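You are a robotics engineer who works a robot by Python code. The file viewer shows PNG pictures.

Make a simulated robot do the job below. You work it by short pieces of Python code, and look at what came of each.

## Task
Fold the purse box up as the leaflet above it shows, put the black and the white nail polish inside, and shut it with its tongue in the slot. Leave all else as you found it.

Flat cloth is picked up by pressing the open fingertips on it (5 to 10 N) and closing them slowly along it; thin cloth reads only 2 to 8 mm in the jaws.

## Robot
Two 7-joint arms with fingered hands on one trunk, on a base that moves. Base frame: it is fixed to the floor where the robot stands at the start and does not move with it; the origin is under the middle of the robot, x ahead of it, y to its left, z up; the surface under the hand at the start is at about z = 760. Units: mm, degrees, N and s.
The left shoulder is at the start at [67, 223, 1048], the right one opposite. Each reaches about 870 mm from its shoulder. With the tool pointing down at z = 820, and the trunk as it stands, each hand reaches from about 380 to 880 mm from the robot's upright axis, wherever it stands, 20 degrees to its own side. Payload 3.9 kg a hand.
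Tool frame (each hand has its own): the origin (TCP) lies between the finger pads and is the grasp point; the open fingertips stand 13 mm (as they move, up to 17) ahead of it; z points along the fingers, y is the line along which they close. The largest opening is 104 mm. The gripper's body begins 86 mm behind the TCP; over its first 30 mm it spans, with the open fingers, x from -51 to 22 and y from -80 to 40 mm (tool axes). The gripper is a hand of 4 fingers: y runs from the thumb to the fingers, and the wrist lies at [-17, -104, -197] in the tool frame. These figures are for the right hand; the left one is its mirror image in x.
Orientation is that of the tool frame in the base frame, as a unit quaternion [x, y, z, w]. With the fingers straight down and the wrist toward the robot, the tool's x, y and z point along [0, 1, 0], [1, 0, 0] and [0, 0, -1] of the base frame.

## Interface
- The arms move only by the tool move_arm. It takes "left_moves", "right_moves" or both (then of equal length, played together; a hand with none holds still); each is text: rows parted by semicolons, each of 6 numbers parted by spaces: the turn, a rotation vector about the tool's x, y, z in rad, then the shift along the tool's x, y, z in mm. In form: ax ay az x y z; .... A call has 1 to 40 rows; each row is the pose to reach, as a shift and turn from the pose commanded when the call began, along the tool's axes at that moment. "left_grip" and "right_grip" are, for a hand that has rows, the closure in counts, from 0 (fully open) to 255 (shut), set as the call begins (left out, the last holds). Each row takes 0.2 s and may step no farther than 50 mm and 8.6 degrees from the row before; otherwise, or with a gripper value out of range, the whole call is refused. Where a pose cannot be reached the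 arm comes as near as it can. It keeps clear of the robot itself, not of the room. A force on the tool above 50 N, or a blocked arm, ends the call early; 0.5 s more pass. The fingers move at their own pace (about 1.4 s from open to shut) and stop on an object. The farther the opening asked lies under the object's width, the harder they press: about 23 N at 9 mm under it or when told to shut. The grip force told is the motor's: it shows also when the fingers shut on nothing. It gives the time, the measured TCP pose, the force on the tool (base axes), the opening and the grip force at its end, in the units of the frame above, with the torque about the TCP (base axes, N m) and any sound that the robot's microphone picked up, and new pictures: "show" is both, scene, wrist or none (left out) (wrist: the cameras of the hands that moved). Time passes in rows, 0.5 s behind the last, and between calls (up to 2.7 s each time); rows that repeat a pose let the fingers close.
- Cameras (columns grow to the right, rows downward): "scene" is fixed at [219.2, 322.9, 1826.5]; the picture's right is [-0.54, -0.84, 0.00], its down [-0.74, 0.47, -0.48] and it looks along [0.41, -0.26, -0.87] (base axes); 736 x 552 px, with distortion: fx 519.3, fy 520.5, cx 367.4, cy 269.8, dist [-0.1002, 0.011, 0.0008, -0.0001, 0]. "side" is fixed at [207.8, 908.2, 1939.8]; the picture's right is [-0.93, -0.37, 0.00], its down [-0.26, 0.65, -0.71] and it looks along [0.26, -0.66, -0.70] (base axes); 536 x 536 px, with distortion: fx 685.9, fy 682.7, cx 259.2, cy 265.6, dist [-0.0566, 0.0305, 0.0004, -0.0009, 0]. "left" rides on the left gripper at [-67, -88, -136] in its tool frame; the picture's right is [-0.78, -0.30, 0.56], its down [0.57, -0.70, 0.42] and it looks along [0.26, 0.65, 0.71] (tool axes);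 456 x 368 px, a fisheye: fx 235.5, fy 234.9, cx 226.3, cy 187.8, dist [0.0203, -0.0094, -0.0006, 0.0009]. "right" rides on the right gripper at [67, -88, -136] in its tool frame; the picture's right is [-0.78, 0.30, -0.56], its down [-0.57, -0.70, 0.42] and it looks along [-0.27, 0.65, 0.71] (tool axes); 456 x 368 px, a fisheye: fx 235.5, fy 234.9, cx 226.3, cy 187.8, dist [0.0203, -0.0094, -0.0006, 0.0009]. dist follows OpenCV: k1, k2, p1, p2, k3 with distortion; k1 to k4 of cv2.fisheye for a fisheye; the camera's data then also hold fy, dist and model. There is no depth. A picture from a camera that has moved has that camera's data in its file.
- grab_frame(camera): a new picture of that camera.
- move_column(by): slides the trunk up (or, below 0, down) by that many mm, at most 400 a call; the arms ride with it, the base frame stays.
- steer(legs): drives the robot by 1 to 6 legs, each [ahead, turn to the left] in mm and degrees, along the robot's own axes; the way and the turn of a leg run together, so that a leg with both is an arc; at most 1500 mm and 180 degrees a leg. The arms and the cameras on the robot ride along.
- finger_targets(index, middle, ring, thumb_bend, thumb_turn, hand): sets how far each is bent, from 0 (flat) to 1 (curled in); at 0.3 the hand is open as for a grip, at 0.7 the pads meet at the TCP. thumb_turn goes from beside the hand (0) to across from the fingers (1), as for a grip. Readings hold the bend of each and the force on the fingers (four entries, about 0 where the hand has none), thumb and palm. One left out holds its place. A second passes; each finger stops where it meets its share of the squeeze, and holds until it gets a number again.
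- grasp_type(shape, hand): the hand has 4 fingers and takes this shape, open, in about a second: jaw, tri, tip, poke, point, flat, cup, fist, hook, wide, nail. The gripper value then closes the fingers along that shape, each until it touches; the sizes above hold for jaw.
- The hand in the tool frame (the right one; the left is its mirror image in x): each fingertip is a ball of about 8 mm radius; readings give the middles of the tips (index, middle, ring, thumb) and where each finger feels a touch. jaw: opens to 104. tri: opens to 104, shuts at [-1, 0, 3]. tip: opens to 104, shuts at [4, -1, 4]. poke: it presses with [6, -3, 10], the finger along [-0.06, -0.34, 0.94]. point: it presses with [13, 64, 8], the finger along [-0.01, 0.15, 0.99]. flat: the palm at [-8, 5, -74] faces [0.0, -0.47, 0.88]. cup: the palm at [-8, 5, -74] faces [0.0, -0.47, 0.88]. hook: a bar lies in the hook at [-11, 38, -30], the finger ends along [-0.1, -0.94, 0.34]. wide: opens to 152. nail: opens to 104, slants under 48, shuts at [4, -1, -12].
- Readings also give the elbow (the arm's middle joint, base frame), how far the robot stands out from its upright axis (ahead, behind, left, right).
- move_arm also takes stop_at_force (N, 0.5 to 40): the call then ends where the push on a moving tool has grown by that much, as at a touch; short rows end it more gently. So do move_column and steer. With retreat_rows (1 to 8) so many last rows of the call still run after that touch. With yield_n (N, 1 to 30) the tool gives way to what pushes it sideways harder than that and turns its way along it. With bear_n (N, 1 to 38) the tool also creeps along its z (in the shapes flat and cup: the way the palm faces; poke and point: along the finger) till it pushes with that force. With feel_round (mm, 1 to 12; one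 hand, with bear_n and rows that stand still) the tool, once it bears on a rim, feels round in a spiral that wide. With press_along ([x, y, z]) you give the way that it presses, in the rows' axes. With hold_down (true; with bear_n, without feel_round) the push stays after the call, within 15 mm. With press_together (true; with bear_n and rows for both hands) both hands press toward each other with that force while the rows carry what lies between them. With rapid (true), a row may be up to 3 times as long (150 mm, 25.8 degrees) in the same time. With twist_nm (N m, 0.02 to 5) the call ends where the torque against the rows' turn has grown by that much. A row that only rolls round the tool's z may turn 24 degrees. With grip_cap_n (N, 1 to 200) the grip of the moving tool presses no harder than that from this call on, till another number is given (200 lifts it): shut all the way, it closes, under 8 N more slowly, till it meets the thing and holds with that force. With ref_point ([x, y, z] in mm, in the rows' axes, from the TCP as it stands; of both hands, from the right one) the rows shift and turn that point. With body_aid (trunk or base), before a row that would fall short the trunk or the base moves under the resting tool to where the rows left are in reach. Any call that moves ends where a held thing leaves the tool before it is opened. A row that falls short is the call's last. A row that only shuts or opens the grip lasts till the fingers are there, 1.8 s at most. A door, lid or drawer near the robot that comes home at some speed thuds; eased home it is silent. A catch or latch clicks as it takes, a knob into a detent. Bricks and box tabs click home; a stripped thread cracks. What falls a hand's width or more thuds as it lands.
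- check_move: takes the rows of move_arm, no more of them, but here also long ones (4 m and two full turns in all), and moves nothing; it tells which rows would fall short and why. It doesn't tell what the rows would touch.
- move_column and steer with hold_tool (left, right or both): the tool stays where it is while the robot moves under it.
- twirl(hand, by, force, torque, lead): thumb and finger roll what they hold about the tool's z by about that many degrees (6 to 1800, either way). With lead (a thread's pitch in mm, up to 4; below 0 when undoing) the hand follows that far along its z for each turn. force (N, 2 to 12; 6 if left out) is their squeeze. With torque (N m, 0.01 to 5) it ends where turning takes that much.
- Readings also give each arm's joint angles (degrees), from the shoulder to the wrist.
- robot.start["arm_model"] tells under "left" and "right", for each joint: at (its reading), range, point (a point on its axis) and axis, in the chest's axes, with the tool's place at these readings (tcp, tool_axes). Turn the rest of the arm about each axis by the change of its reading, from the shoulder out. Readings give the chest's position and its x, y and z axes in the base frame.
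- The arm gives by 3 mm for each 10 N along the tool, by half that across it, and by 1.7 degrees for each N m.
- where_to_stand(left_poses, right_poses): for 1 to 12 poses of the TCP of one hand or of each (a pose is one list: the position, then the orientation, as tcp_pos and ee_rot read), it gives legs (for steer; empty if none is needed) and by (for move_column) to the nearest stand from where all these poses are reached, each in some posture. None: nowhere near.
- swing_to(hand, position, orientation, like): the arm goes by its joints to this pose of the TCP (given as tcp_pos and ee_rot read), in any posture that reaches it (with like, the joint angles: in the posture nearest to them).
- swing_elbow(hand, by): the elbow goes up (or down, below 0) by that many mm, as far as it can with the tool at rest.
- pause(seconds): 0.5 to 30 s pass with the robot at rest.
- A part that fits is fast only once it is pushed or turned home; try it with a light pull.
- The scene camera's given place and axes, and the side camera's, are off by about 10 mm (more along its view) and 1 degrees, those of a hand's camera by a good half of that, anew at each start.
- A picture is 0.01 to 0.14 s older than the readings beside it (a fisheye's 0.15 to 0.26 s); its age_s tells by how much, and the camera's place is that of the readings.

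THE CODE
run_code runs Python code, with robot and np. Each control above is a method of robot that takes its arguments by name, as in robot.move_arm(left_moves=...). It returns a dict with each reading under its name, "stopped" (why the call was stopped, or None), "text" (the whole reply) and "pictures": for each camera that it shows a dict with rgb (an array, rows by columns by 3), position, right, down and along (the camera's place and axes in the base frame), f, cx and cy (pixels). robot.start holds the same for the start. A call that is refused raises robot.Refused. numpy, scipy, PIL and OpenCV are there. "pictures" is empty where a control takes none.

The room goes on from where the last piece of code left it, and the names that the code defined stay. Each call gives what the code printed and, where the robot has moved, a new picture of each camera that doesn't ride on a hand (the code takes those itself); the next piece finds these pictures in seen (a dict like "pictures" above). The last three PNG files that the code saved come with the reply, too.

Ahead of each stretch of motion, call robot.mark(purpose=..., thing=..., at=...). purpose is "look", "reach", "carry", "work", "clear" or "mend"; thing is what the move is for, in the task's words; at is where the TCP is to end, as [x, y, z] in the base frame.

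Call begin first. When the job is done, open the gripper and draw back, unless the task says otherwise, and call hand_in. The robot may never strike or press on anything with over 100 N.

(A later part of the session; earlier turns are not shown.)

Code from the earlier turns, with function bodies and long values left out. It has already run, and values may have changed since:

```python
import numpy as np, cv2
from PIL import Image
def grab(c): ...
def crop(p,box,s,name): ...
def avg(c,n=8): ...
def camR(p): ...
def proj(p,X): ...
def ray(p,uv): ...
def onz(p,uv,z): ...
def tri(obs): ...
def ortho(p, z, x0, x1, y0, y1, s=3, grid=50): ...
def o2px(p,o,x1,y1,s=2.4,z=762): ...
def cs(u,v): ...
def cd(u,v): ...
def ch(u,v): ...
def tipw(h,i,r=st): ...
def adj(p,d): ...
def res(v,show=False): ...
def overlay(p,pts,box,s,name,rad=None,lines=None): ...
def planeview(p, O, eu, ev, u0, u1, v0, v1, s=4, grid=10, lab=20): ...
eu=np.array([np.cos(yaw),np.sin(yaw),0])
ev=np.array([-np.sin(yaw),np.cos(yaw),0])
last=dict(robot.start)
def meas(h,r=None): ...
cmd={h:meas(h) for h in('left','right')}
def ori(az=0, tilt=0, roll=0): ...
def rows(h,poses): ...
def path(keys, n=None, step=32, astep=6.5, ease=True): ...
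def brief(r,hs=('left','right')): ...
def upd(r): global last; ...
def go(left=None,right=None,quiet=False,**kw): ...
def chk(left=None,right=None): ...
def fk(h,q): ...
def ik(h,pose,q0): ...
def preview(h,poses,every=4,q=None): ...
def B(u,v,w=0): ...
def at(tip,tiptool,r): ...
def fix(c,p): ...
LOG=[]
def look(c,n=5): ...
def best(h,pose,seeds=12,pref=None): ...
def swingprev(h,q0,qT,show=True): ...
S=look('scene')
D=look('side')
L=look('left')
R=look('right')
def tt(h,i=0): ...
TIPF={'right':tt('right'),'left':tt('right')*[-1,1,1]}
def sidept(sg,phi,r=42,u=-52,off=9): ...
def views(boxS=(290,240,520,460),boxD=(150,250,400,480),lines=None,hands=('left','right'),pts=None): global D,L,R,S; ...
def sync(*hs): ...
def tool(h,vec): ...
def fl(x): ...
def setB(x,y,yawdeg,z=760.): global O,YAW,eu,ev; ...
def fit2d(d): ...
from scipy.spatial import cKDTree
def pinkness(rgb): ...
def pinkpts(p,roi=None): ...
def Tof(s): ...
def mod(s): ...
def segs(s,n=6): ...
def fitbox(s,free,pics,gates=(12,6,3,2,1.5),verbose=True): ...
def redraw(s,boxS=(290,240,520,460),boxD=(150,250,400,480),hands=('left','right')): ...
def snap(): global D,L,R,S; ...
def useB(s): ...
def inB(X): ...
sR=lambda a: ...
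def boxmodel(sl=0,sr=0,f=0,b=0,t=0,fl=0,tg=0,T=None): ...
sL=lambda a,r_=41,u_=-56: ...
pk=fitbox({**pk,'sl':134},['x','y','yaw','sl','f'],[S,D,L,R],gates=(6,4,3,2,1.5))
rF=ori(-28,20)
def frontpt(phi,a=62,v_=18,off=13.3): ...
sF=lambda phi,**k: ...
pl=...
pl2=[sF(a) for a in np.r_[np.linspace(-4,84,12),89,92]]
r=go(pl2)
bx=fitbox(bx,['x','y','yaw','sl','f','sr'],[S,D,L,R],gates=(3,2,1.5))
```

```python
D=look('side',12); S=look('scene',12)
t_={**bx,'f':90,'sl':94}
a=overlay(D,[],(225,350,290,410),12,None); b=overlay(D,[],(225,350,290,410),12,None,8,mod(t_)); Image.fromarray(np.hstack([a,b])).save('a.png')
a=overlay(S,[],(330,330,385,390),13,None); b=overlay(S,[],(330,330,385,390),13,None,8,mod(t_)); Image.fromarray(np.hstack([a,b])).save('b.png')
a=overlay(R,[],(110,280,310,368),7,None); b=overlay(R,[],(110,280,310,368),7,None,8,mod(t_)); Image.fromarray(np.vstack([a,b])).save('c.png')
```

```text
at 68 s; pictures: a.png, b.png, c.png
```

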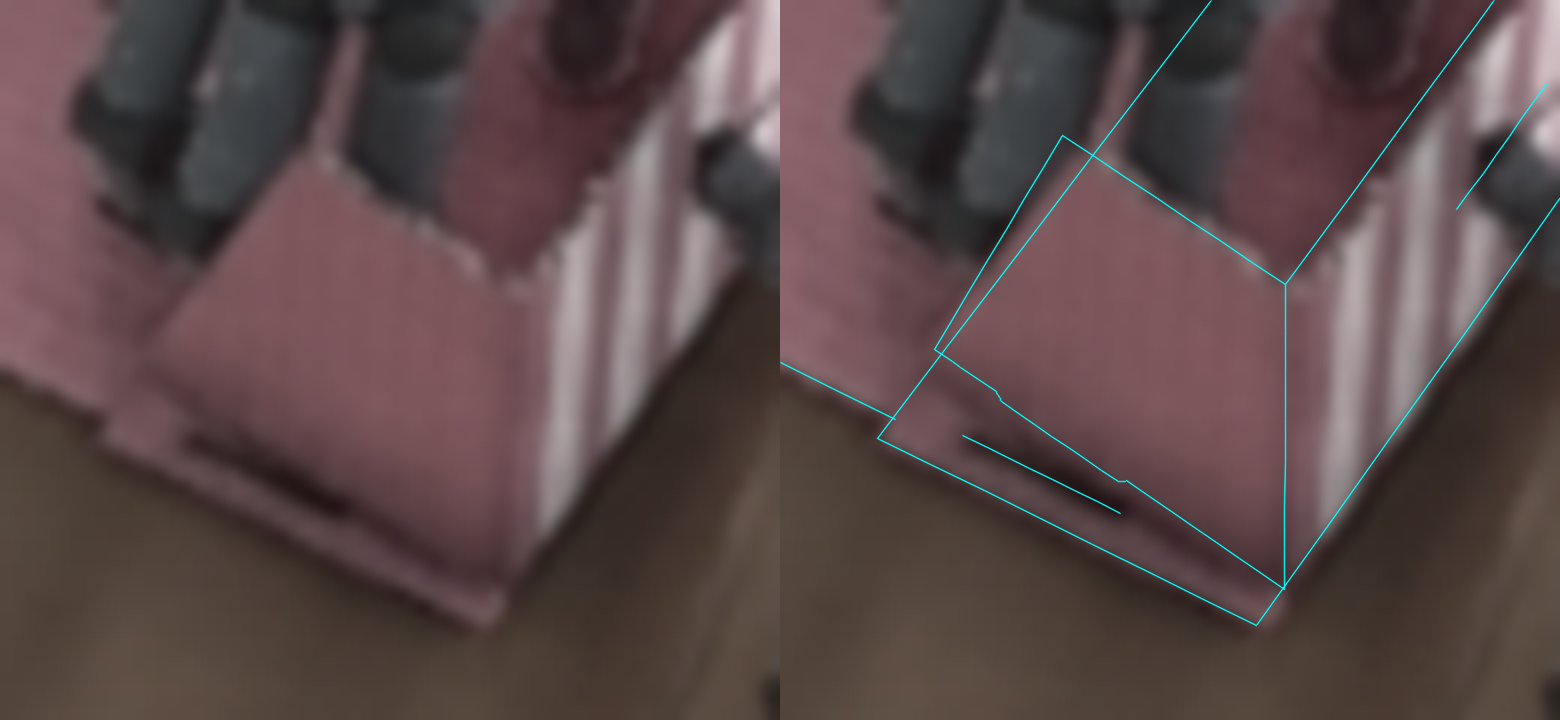

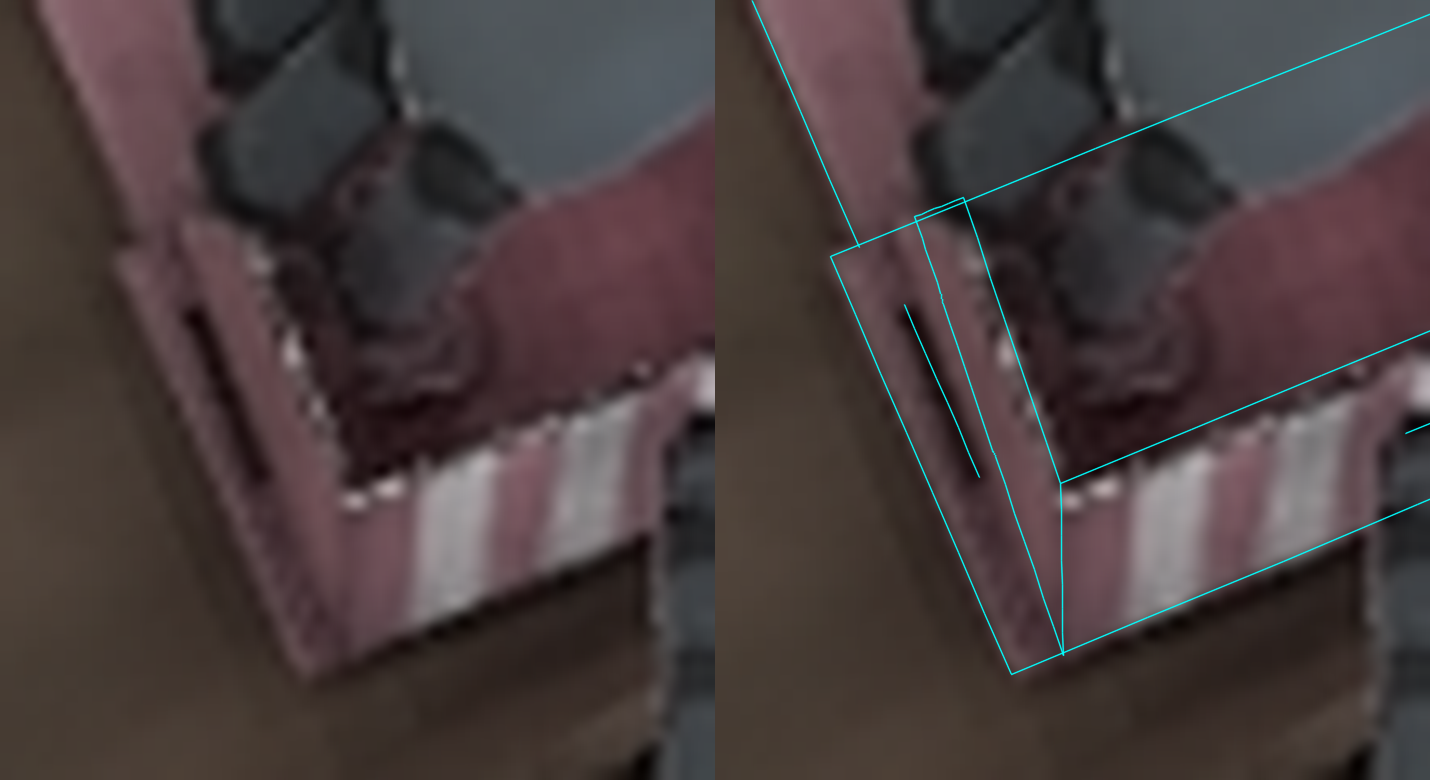

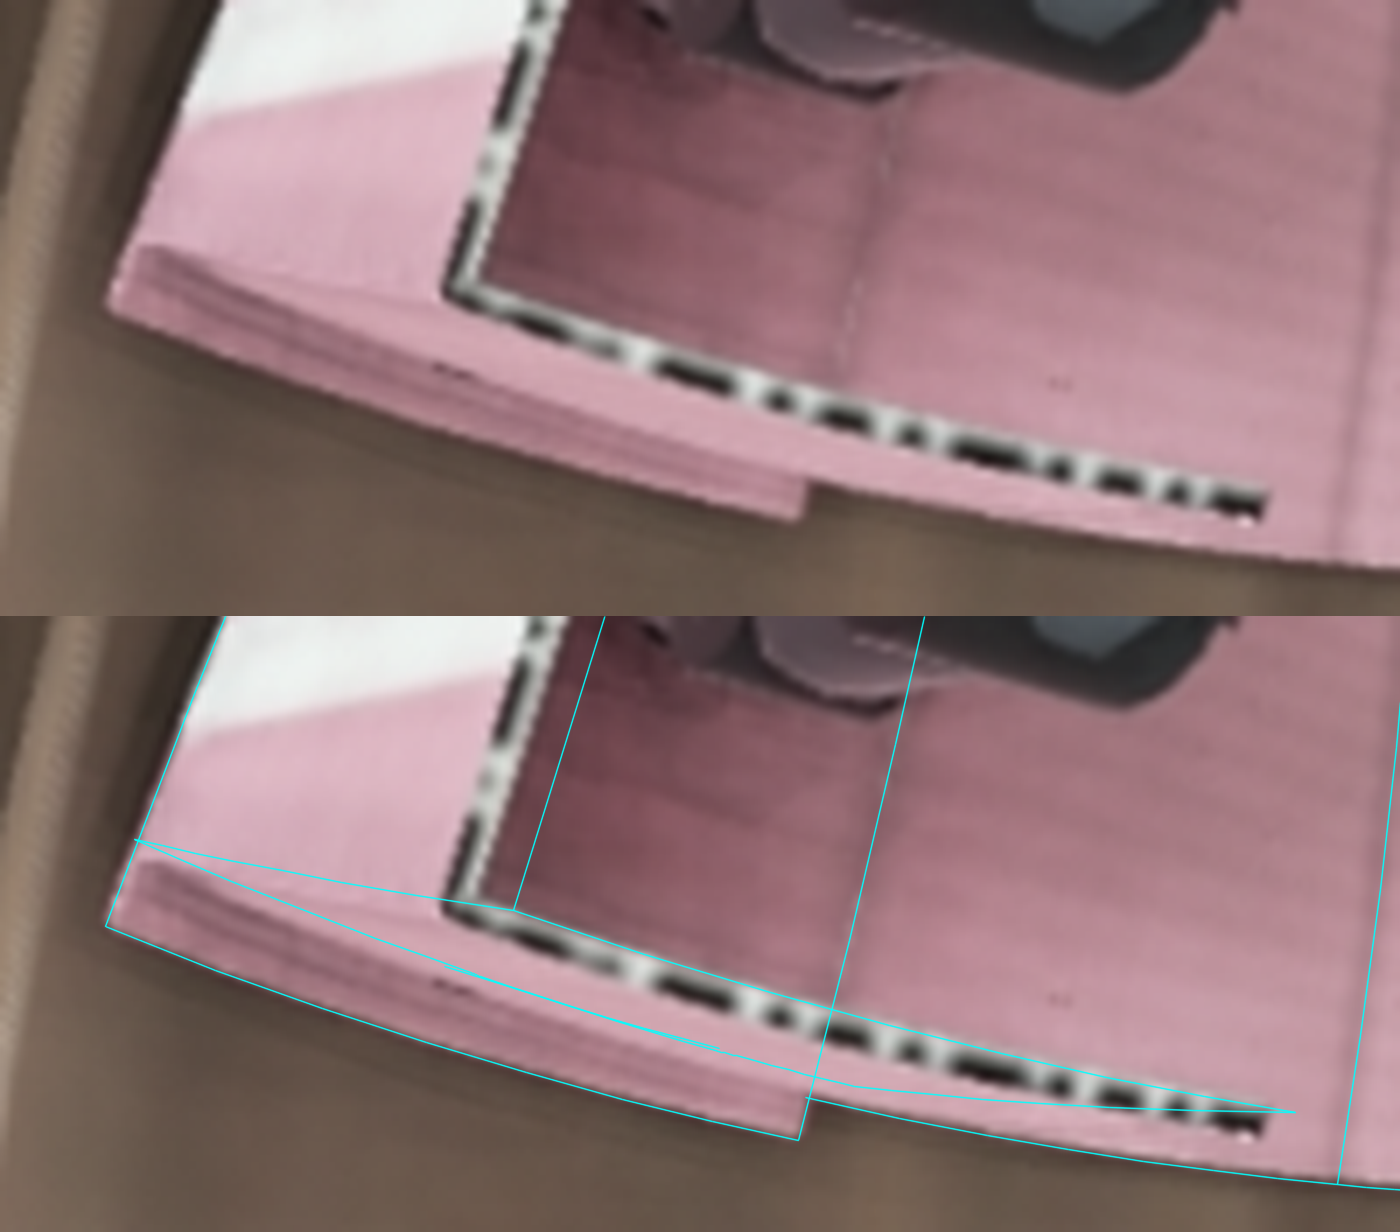

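```python
useB(bx)
r=go([sF(a,v_=20) for a in (94,97,100,102.5,104.5,106)]); print(r['left_fingertips'][0], r['right_finger forces'],r['right_wrist_force'])
print([l for l in r['text'].split('\n') if 'sound' in l or 'click' in l or 'heard' in l])
snap(); D=look('side',10); S=look('scene',10)
t_={**bx,'f':98,'sl':94}
a=overlay(D,[],(225,350,290,410),12,None); b=overlay(D,[],(225,350,290,410),12,None,8,mod(t_)); Image.fromarray(np.hstack([a,b])).save('a.png')
a=overlay(S,[],(330,330,385,390),13,None); b=overlay(S,[],(330,330,385,390),13,None,8,mod(t_)); Image.fromarray(np.hstack([a,b])).save('b.png')
overlay(R,[],(100,70,400,368),4,'c.png',8,mod(t_));
```

```text
t 69.8 stopped: None
left p [427.7 147.7 768.7] dp [-1.21 -1.14  1.5 ] dang 0.7 F [-3.8, 1.3, 0.0] ff [3.7, 0.1, 0.0, 0.1, 0.0, 0.0] w 145.2 J [-29.6, 13.9, -19.2, 127.7, 21.6, -40.4, -20.2]
{'left_touch': [[-12.3, 106.0, -28.4], None, None, None], 'right_touch': [[15.2, 37.8, 13.2], [-6.6, 34.2, 12.5], None, None], "left joints allow a turn about the tool's z of": [290.0, -10.0], 'heard': 'click, click'}
[-17.8, 96.8, -25.8] [5.2, 1.1, 0.0, 0.0, 0.1, 0.1] [2.2, -1.0, 6.6]
['heard: click, click']
at 70 s; pictures: scene, side, a.png, b.png, c.png
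```

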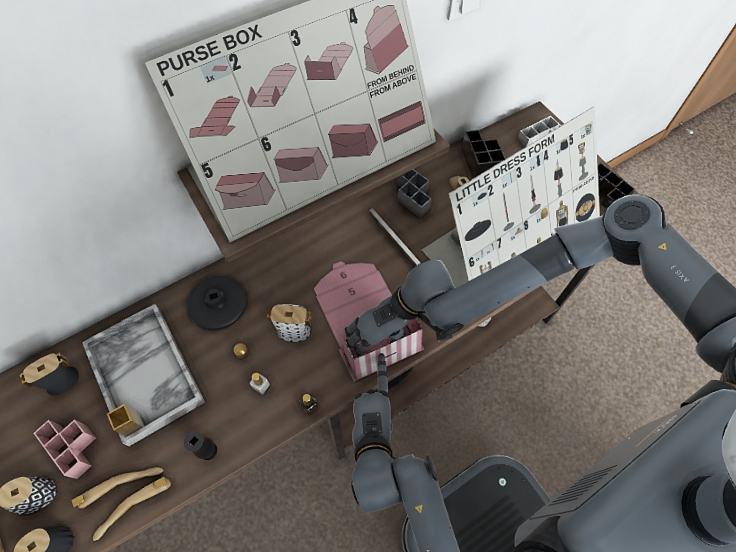

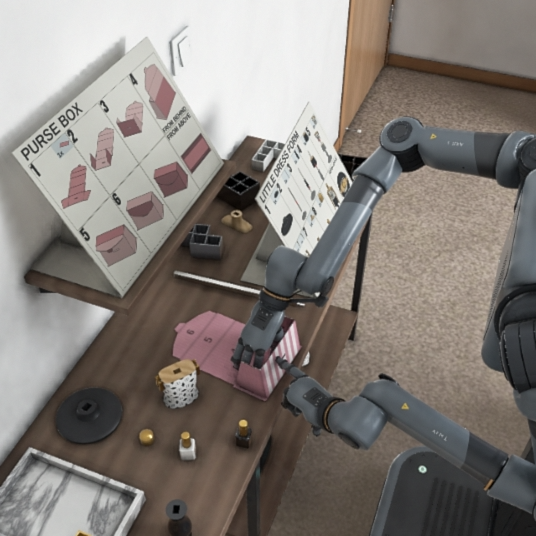

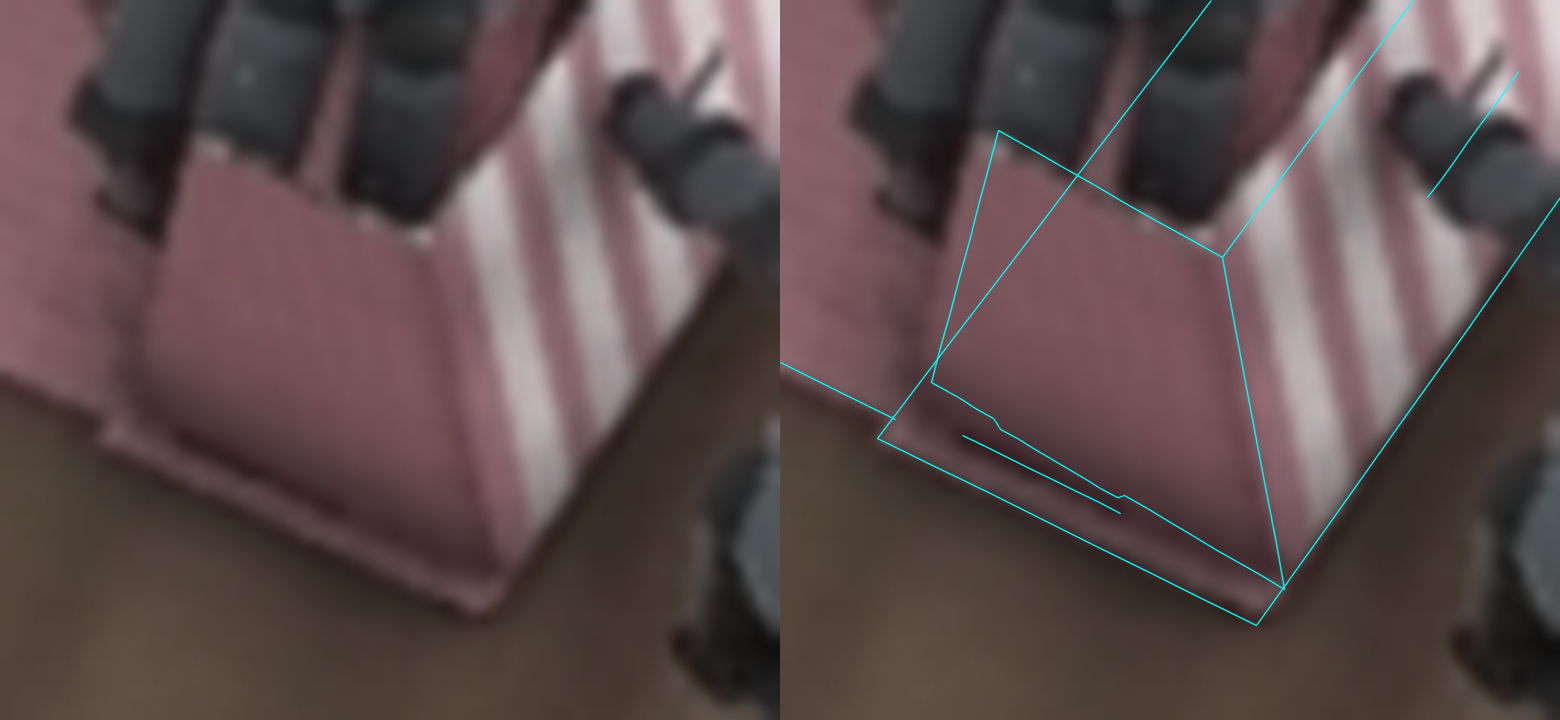

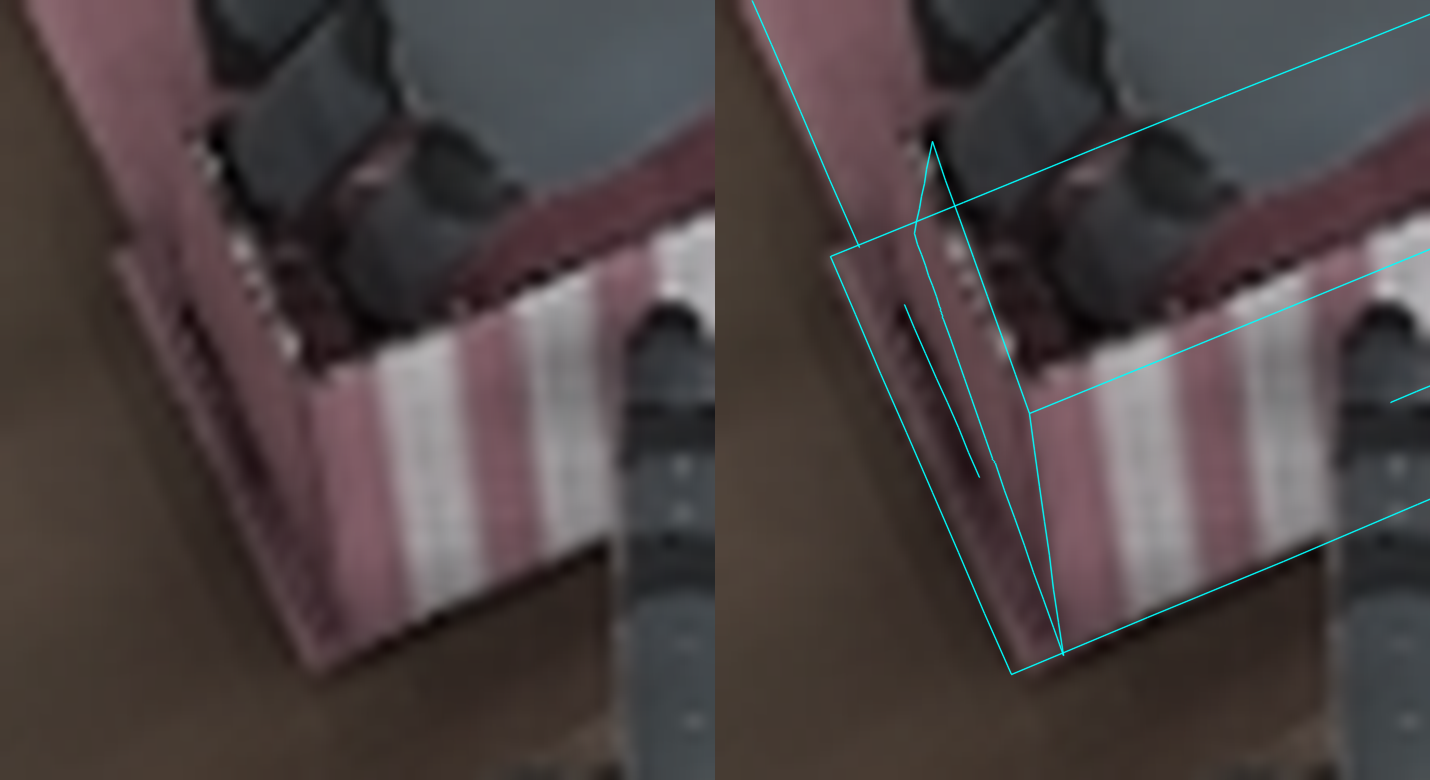

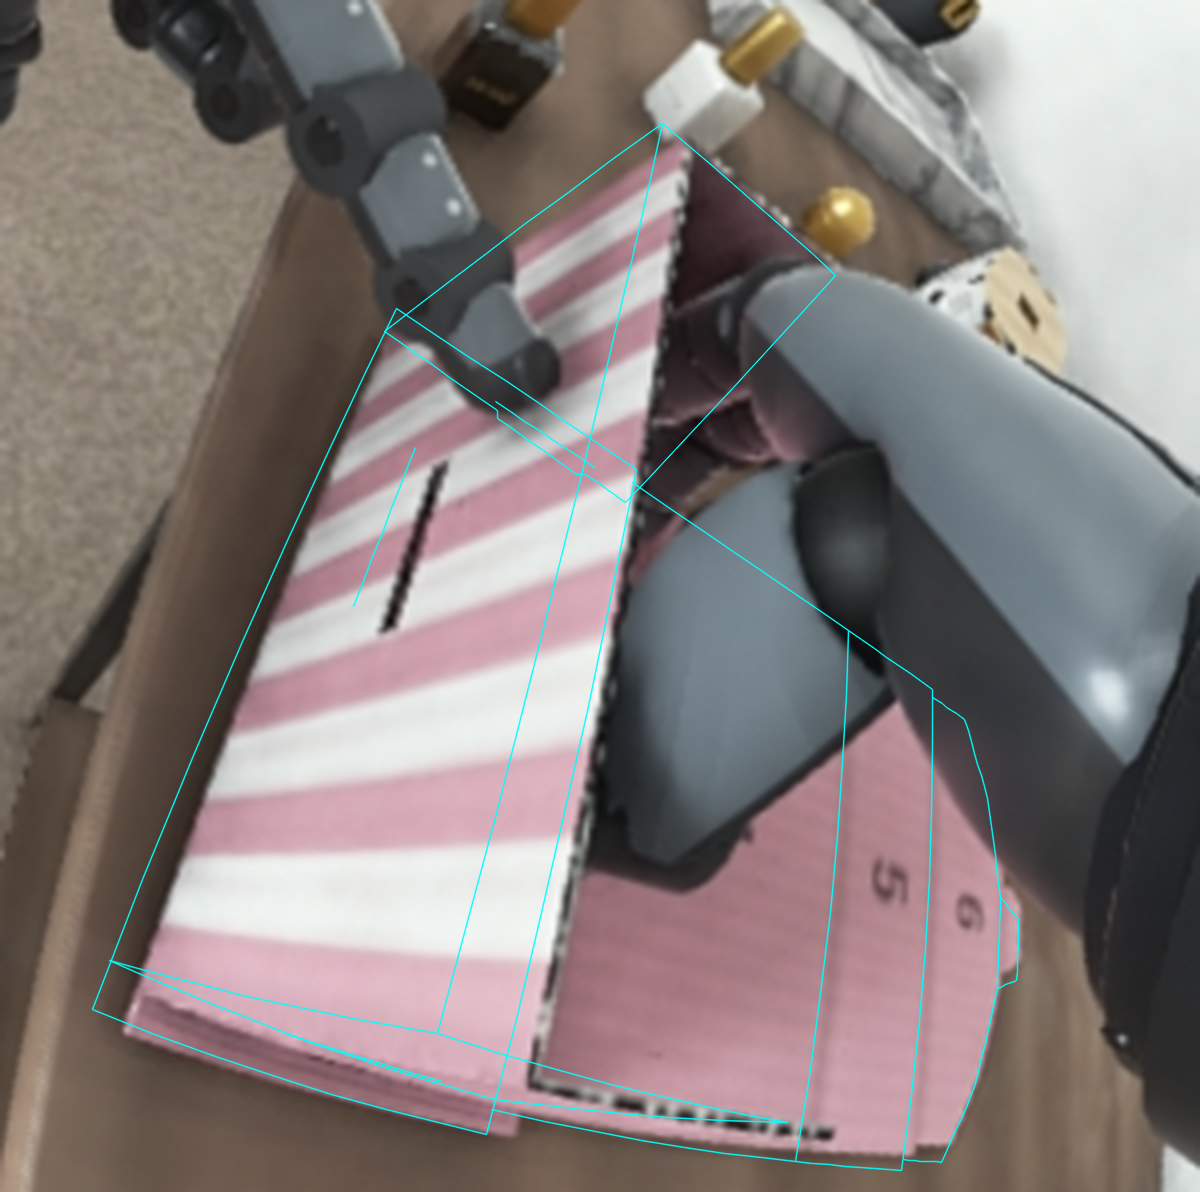

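```python
lp=[p for p in LOG if p['name']=='left']
for i,p in enumerate(lp): print(i,np.round(p['tool'][0]),end='; ')
cand=[p for p in lp if abs(p['tool'][0][2]-680.4)<1][0]
Rp=(np.array([530.3,76.9,774.7]),ori(76,0.5))
def bp(p,uv,pose,x):
    o=pose[1].inv().apply(p['position']-pose[0]); d=pose[1].inv().apply(ray(p,uv)); return o+d*(x-o[0])/d[0]
crop(cand,(120,0,260,120),9,'a.png')
for n,uv,x in(('MCP',(378,135),19),('PIP',(412,185),19),('DIP',(448,215),18),('tip',(468,232),10),('CMC',(440,45),12),('tMCP',(508,88),12),('tIP',(540,133),8),('ttip',(548,165),0),('mPIP',(385,205),-11),('ring',(432,0),0)):
    print(n,bp(cand,np.array(uv)/2.5-.5,Rp,x))
```

```text
0 [425. 434. 906.]; 1 [425. 434. 906.]; 2 [490.  63. 776.]; 3 [495.  59. 773.]; 4 [495.  59. 773.]; 5 [493.  61. 771.]; 6 [510.  91. 797.]; 7 [522.  37. 774.]; 8 [522.  37. 774.]; 9 [522.  38. 774.]; 10 [522.  38. 774.]; 11 [522.  38. 775.]; 12 [522.  38. 775.]; 13 [522.  38. 775.]; 14 [521.  37. 775.]; 15 [521.  37. 775.]; 16 [521.  37. 775.]; 17 [521.  37. 775.]; 18 [388. 255. 821.]; 19 [401. 263. 680.]; 20 [393. 211. 740.]; 21 [391. 205. 736.]; 22 [400. 252. 736.]; 23 [410. 150. 768.]; 24 [428. 148. 769.]; MCP [ 19.    38.75 -69.69]
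PIP [ 19.    43.91 -36.24]
DIP [ 18.    40.11 -11.17]
tip [10.   35.31  3.12]
CMC [ 12.   -29.1  -94.35]
tMCP [ 12.   -43.04 -48.48]
tIP [  8.   -41.5  -15.06]
ttip [  0.   -35.85   3.37]
mPIP [-11.    53.52 -40.84]
ring [   0.    -54.11 -127.29]
at 70 s; pictures: a.png
```

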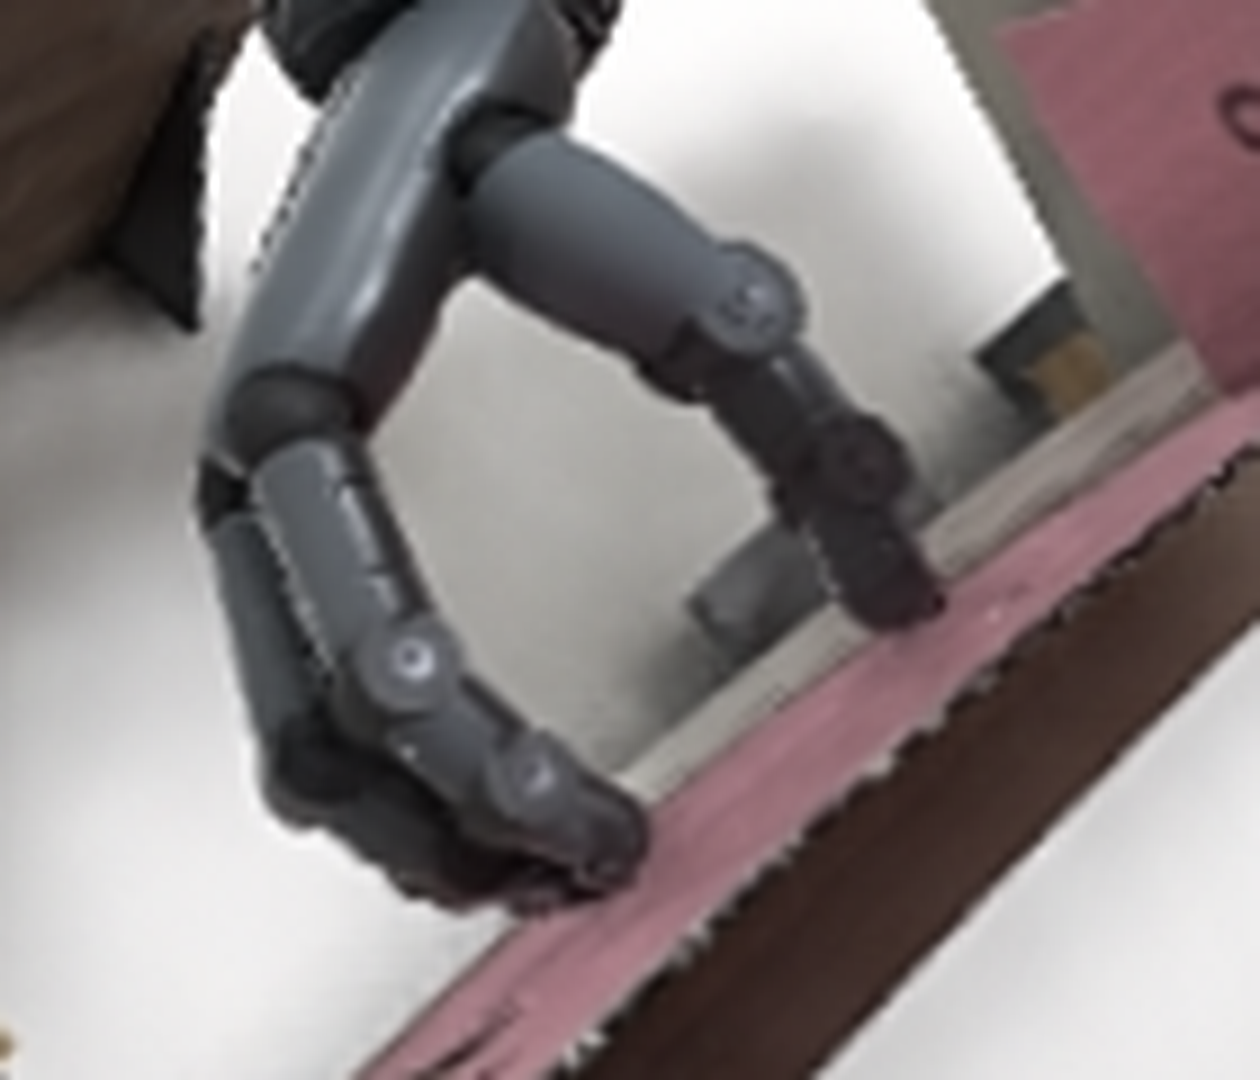

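```python
def handspheres(h,tips=None):
    tips=np.array(last[h+'_fingertips'] if tips is None else tips,float); m=np.array([-1,1,1.]) if h=='left' else np.ones(3)
    tips=tips*m; Sx=[]
    def chain(pts,rads,name):
        for (a,b,ra,rb) in zip(pts[:-1],pts[1:],rads[:-1],rads[1:]):
            n=max(2,int(np.linalg.norm(np.array(b)-a)/7))
            for t in np.linspace(0,1,n): Sx.append((np.array(a)+(np.array(b)-np.array(a))*t,ra+(rb-ra)*t,name))
    for i,(mc,l1,l2) in enumerate((((13,32,-72),39,41),((-11,35,-74),42,43),((-35,31,-75),40,41))):
        mc=np.array(mc,float); t=tips[i]; d=t-mc; Ld=np.linalg.norm(d); e=d/Ld; Lc=min(Ld,l1+l2-.01)
        a=(l1*l1-l2*l2+Lc*Lc)/(2*Lc); hh=np.sqrt(max(l1*l1-a*a,0)); n=np.array([0,e[2],-e[1]]); n/=np.linalg.norm(n)
        chain([mc,mc+e*a+n*hh,t],[11,10,9],'f%d'%i)
        chain([mc,np.array([mc[0]*.7-4,-45,-120])],[12,17],'palm')
    t=tips[3]; k=(t[1]+36)
    chain([np.array([2,-29,-94.]),np.array([3,-43+.35*k,-49.]),np.array([0,-41+.75*k,-16.]),t],[16,12,9.5,9],'thumb')
    Sx+= [(np.array([-17,-62,-140.]),37,'ring'),(np.array([-17,-104,-197.]),55,'wrist'),(np.array([67,-88,-136.]),20,'cam')]
    return np.array([s[0]*m for s in Sx]),np.array([s[1] for s in Sx]),[s[2] for s in Sx]
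def dbox(P_,lo,hi): return np.linalg.norm(np.maximum(np.maximum(np.array(lo)-P_,P_-np.array(hi)),0),axis=1)
def dcyl(P_,c,rad,top): return np.hypot(np.maximum(np.hypot(P_[:,0]-c[0],P_[:,1]-c[1])-rad,0),np.maximum(P_[:,2]-top,0))
OB={'table':lambda P_:dbox(P_,(465,-700,733),(900,1200,759)),'torso':lambda P_:np.minimum(dcyl(P_,(655,189),27,846),dcyl(P_,(680,221),27,846)),
 'black':lambda P_:np.minimum(dcyl(P_,(504,259),18,797),dcyl(P_,(504,259),9,826)),'white':lambda P_:np.minimum(dcyl(P_,(594,323),18,797),dcyl(P_,(594,323),9,826)),
 'ball':lambda P_:dcyl(P_,(682,324),14,785),'vase':lambda P_:dcyl(P_,(535,474),22,863),'shelf':lambda P_:dbox(P_,(703,-200,1052),(900,272,1400)),
 'tray':lambda P_:dbox(P_,(590,425,700),(830,600,795)),'rod':lambda P_:dbox(P_,(505,-132,700),(820,-108,772)),
 'stand':lambda P_:np.hypot(np.maximum(P_[:,1]+152,0),np.maximum(np.maximum((488-P_[:,0])*.856+(P_[:,2]-758)*.517,P_[:,2]-1015),0))}
def boxpts(s,step=4):
    M=mod(s); out={}
    for nm,ln in zip(('base','front',0,'sideL',0,'sideR',0,'back','top','flap','tongue'),M):
        if not nm: continue
        ln=np.array(ln); c=ln.mean(0); Q=[]
        for a,b in zip(ln,np.roll(ln,-1,0)):
            n=max(2,int(np.linalg.norm(b-a)/step)+1); E=a+(b-a)*np.linspace(0,1,n)[:,None]
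            m=int(np.linalg.norm(E-c,axis=1).max()/step)+2
            for t in np.linspace(0,1,m): Q.append(c+(E-c)*t)
        out[nm]=cKDTree(np.vstack(Q))
    return out
def clear(h,poses,s=None,tips=None,lim=15,skip=(),other=None):
    C,Rd,N=handspheres(h,tips); best_={}
    bp_=boxpts(s) if isinstance(s,dict) else None
    for i,(p,q) in enumerate(poses):
        W=q.apply(C)+p; ds={k:f(W)-Rd for k,f in OB.items() if k not in skip}
        b_=bp_ if bp_ else (boxpts(s[min(i,len(s)-1)]) if s else {})
        for k,t in b_.items(): ds[k]=t.query(W)[0]-Rd-1
        if other:
            oh,op,ot=other; C2,R2,_=handspheres(oh,ot); p2,q2=op[min(i,len(op)-1)]; W2=q2.apply(C2)+p2
            ds['otherhand']=(np.linalg.norm(W[:,None]-W2,axis=2)-R2).min(1)-Rd
        for k,d in ds.items():
            for part in set(N):
                dd=min(x for x,n in zip(d,N) if n==part)
                if dd<lim and dd<best_.get((k,part),(1e9,))[0]: best_[(k,part)]=(round(float(dd),1),i)
    print(h,'clear:',sorted([(v[0],k[0],k[1],v[1]) for k,v in best_.items()]))
bx=fitbox({**bx,'f':99.3,'sl':90,'sr':90},['x','y','yaw'],[S,D,R],gates=(8,5,3,2,1.5)); useB(bx)
redraw(bx,(310,240,460,400),(165,290,320,420),hands=('right',))
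clear('right',[cmd['right']],bx); clear('left',[cmd['left']],bx)
```

```text
{'x': 487.4, 'y': 74.2, 'yaw': -8.0} [('scene', 199), ('side', 279), ('right', 609)]
right clear: [(-4.4, 'base', 'f0', 0), (-3.4, 'base', 'f1', 0), (-2.2, 'table', 'f0', 0), (-1.6, 'base', 'thumb', 0), (-1.1, 'table', 'f1', 0), (-0.5, 'back', 'f2', 0), (-0.5, 'base', 'f2', 0), (0.7, 'table', 'thumb', 0), (1.8, 'table', 'f2', 0), (3.3, 'front', 'palm', 0), (4.4, 'sideL', 'f1', 0), (4.9, 'front', 'thumb', 0), (5.0, 'front', 'f0', 0), (9.9, 'sideL', 'f0', 0), (12.9, 'back', 'f1', 0)]
left clear: [(-1.8, 'front', 'f0', 0)]
at 70 s; pictures: a.png, c.png
```

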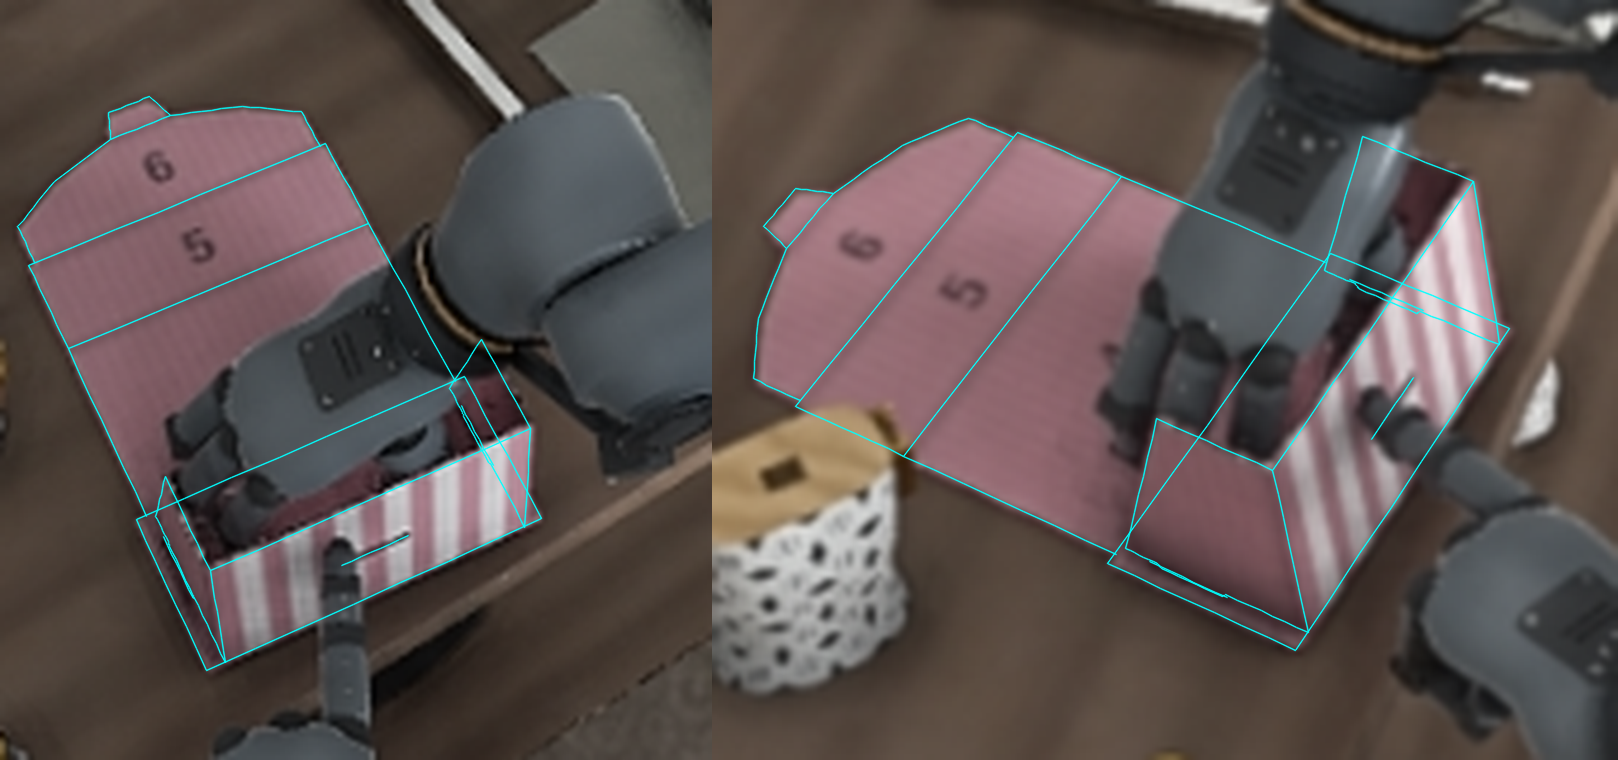

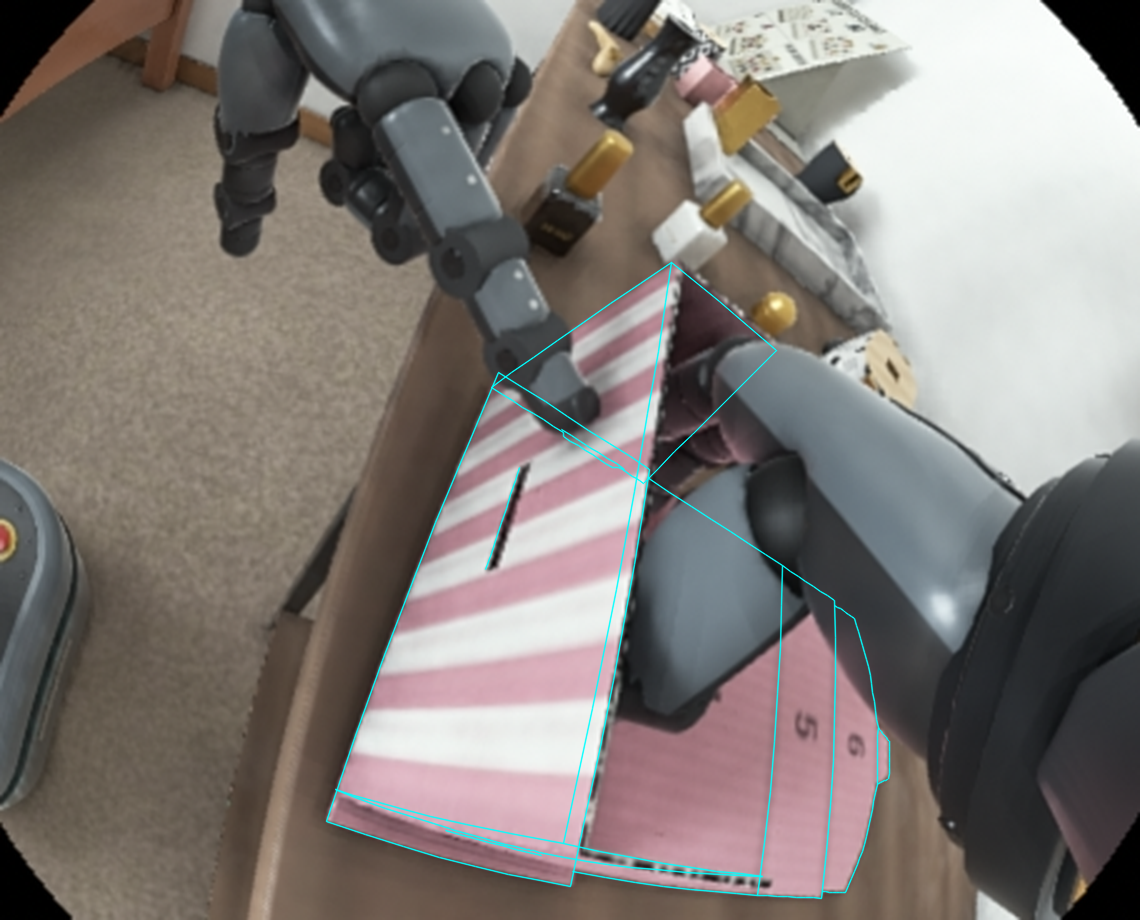

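```python
rP=ori(YAW,-9)
pinch=(B(12.8,3,70),rP)
p,q=cmd['right']
pr=[(p,q),(p+[0,0,4],q)]+path([(p+[0,0,4],q),(B(54,3,45),ori(74,0)),(B(50,2,100),ori(58,0)),(B(32,2,116),ori(25,-4)),(B(19,3,106),ori(YAW+3,-8)),pinch],astep=7,step=26)
rB=ori(-80,-3)
waitL=at([612,158,884],TIPF['left'],rB)
p,q=cmd['left']
pl=[(p-6*eu,q)]+path([(p-6*eu,q),(p-24*eu+15*ev+[0,0,12],ori(-32,18)),at([475,175,895],TIPF['left'],ori(-48,8)),at([560,180,900],TIPF['left'],ori(-70,0)),waitL],n=len(pr)-1)
print(len(pr)); chk(pl,pr); preview('left',pl); preview('right',pr)
clear('right',pr[2:],bx,other=('left',pl[2:],None)); clear('left',pl[1:],bx)
```

```text
20
every row is in reach
left fingertips at the last pose, as now bent (base frame): [[613.0, 155.0, 885.0], [623.0, 261.0, 920.0], [641.0, 267.0, 925.0], [606.0, 315.0, 866.0]]
right fingertips at the last pose, as now bent (base frame): [[537.0, 80.0, 822.0], [534.0, 59.0, 822.0], [531.0, 38.0, 825.0], [465.0, 80.0, 834.0]]
0 [-31.  14. -19. 128.  21. -40. -20.] err 0.0 elb [-63. 273. 931.] wr [285. 242. 916.]
4 [-30.  25. -13. 134.  34. -47. -22.] err 0.0 elb [-59. 329. 946.] wr [289. 283. 950.]
8 [-21.  40.   2. 135.  61. -64. -27.] err 0.0 elb [ -4. 407. 974.] wr [ 340.  356. 1028.]
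12 [  7.  48.  -3. 113.  77. -79. -41.] err 0.0 elb [131. 433. 996.] wr [ 473.  381. 1066.]
16 [ 28.  44. -13.  90.  79. -86. -54.] err 0.0 elb [ 228.  404. 1019.] wr [ 575.  368. 1070.]
19 [ 36.  41. -18.  80.  78. -87. -59.] err 0.0 elb [ 263.  382. 1030.] wr [ 612.  352. 1065.]
0 [ 73.  33. -97.  91.  77. -26.   1.] err 0.0 elb [ 362. -296. 1134.] wr [520. -27. 969.]
4 [ 76.  37. -95.  95.  78. -27.   4.] err 0.0 elb [ 363. -309. 1154.] wr [ 528.  -35. 1004.]
8 [ 72.  42. -88. 107.  49. -44.  46.] err 0.0 elb [ 352. -335. 1149.] wr [ 482.  -19. 1066.]
12 [ 70.  36. -85. 110.  40. -70.  81.] err 0.0 elb [ 357. -309. 1130.] wr [ 439.   28. 1081.]
16 [ 69.  29. -83. 106.  41. -85. 101.] err 0.0 elb [ 361. -278. 1112.] wr [ 429.   64. 1076.]
19 [ 67.  26. -86. 103.  39. -84. 104.] err 0.0 elb [ 356. -271. 1095.] wr [ 426.   69. 1041.]
right clear: [(6.6, 'sideL', 'f1', 0), (9.0, 'base', 'f0', 0), (10.1, 'base', 'f1', 0), (10.9, 'front', 'thumb', 0), (11.3, 'table', 'f0', 0), (11.7, 'base', 'thumb', 0), (11.8, 'front', 'f0', 0), (11.9, 'sideL', 'f0', 0), (12.0, 'front', 'palm', 0), (12.4, 'table', 'f1', 0), (13.0, 'back', 'f2', 0), (13.7, 'base', 'f2', 0), (13.9, 'table', 'thumb', 0)]
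left clear: [(12.8, 'front', 'f0', 0)]
at 70 s; pictures: scene, side
```

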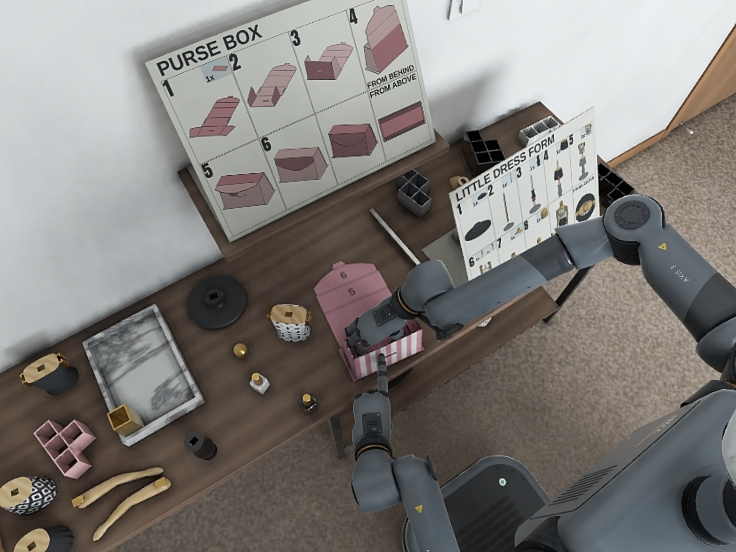

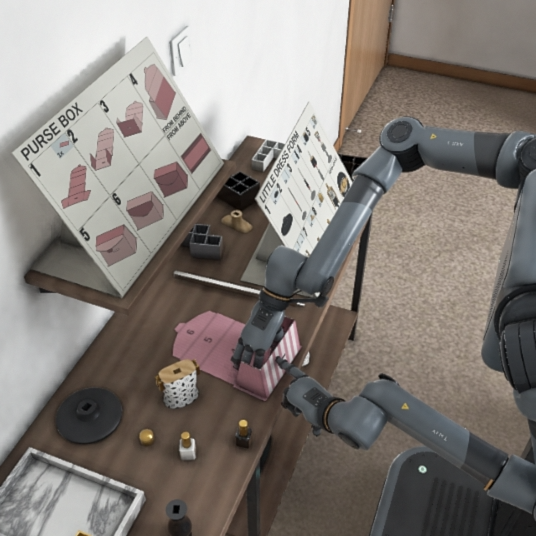

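```python
robot.mark(purpose='reach',thing='purse box: pinch the front wall, left finger beside the back panel (4)',at=fl(pinch[0]))
k=17
r=go(pl[:k],pr[:k])
snap(); bx=fitbox(bx,['x','y','yaw'],[S,D,L,R],gates=(5,3,2,1.5)); fitbox(bx,['x','y','yaw','f','sl','sr'],[S,D,L,R],gates=(3,2,1.5))
redraw(bx,(310,240,460,400),(165,290,320,420))
```

```text
t 73.7 stopped: None
left p [584.3 267.9 871.3] dp [ 1.25 -0.4   0.7 ] dang 0.4 F [-0.2, -0.9, -1.2] ff [0.0, 0.0, 0.0, 0.0, 0.0, 0.1] w 143.6 J [28.8, 46.1, -15.5, 90.4, 80.9, -84.8, -53.1]
right p [506.6  74.6 866.5] dp [ 0.04  0.07 -0.33] dang 0.3 F [-0.2, 0.1, 0.1] ff [0.0, 0.1, 0.0, 0.1, 0.0, 0.0] w 54.8 J [70.1, 29.4, -84.0, 106.6, 42.3, -84.6, 101.8]
{"left joints allow a turn about the tool's z of": [130.0, -90.0], "right joints allow a turn about the tool's z of": [100.0, -180.0]}
{'x': 485.4, 'y': 72.7, 'yaw': -7.5} [('scene', 168), ('side', 128), ('left', 407), ('right', 359)]
{'x': 485.5, 'y': 72.7, 'yaw': -7.5, 'f': 98.9, 'sl': 90.7, 'sr': 94.2} [('scene', 169), ('side', 126), ('left', 409), ('right', 354)]
at 74 s; pictures: scene, side, a.png, b.png, c.png
```

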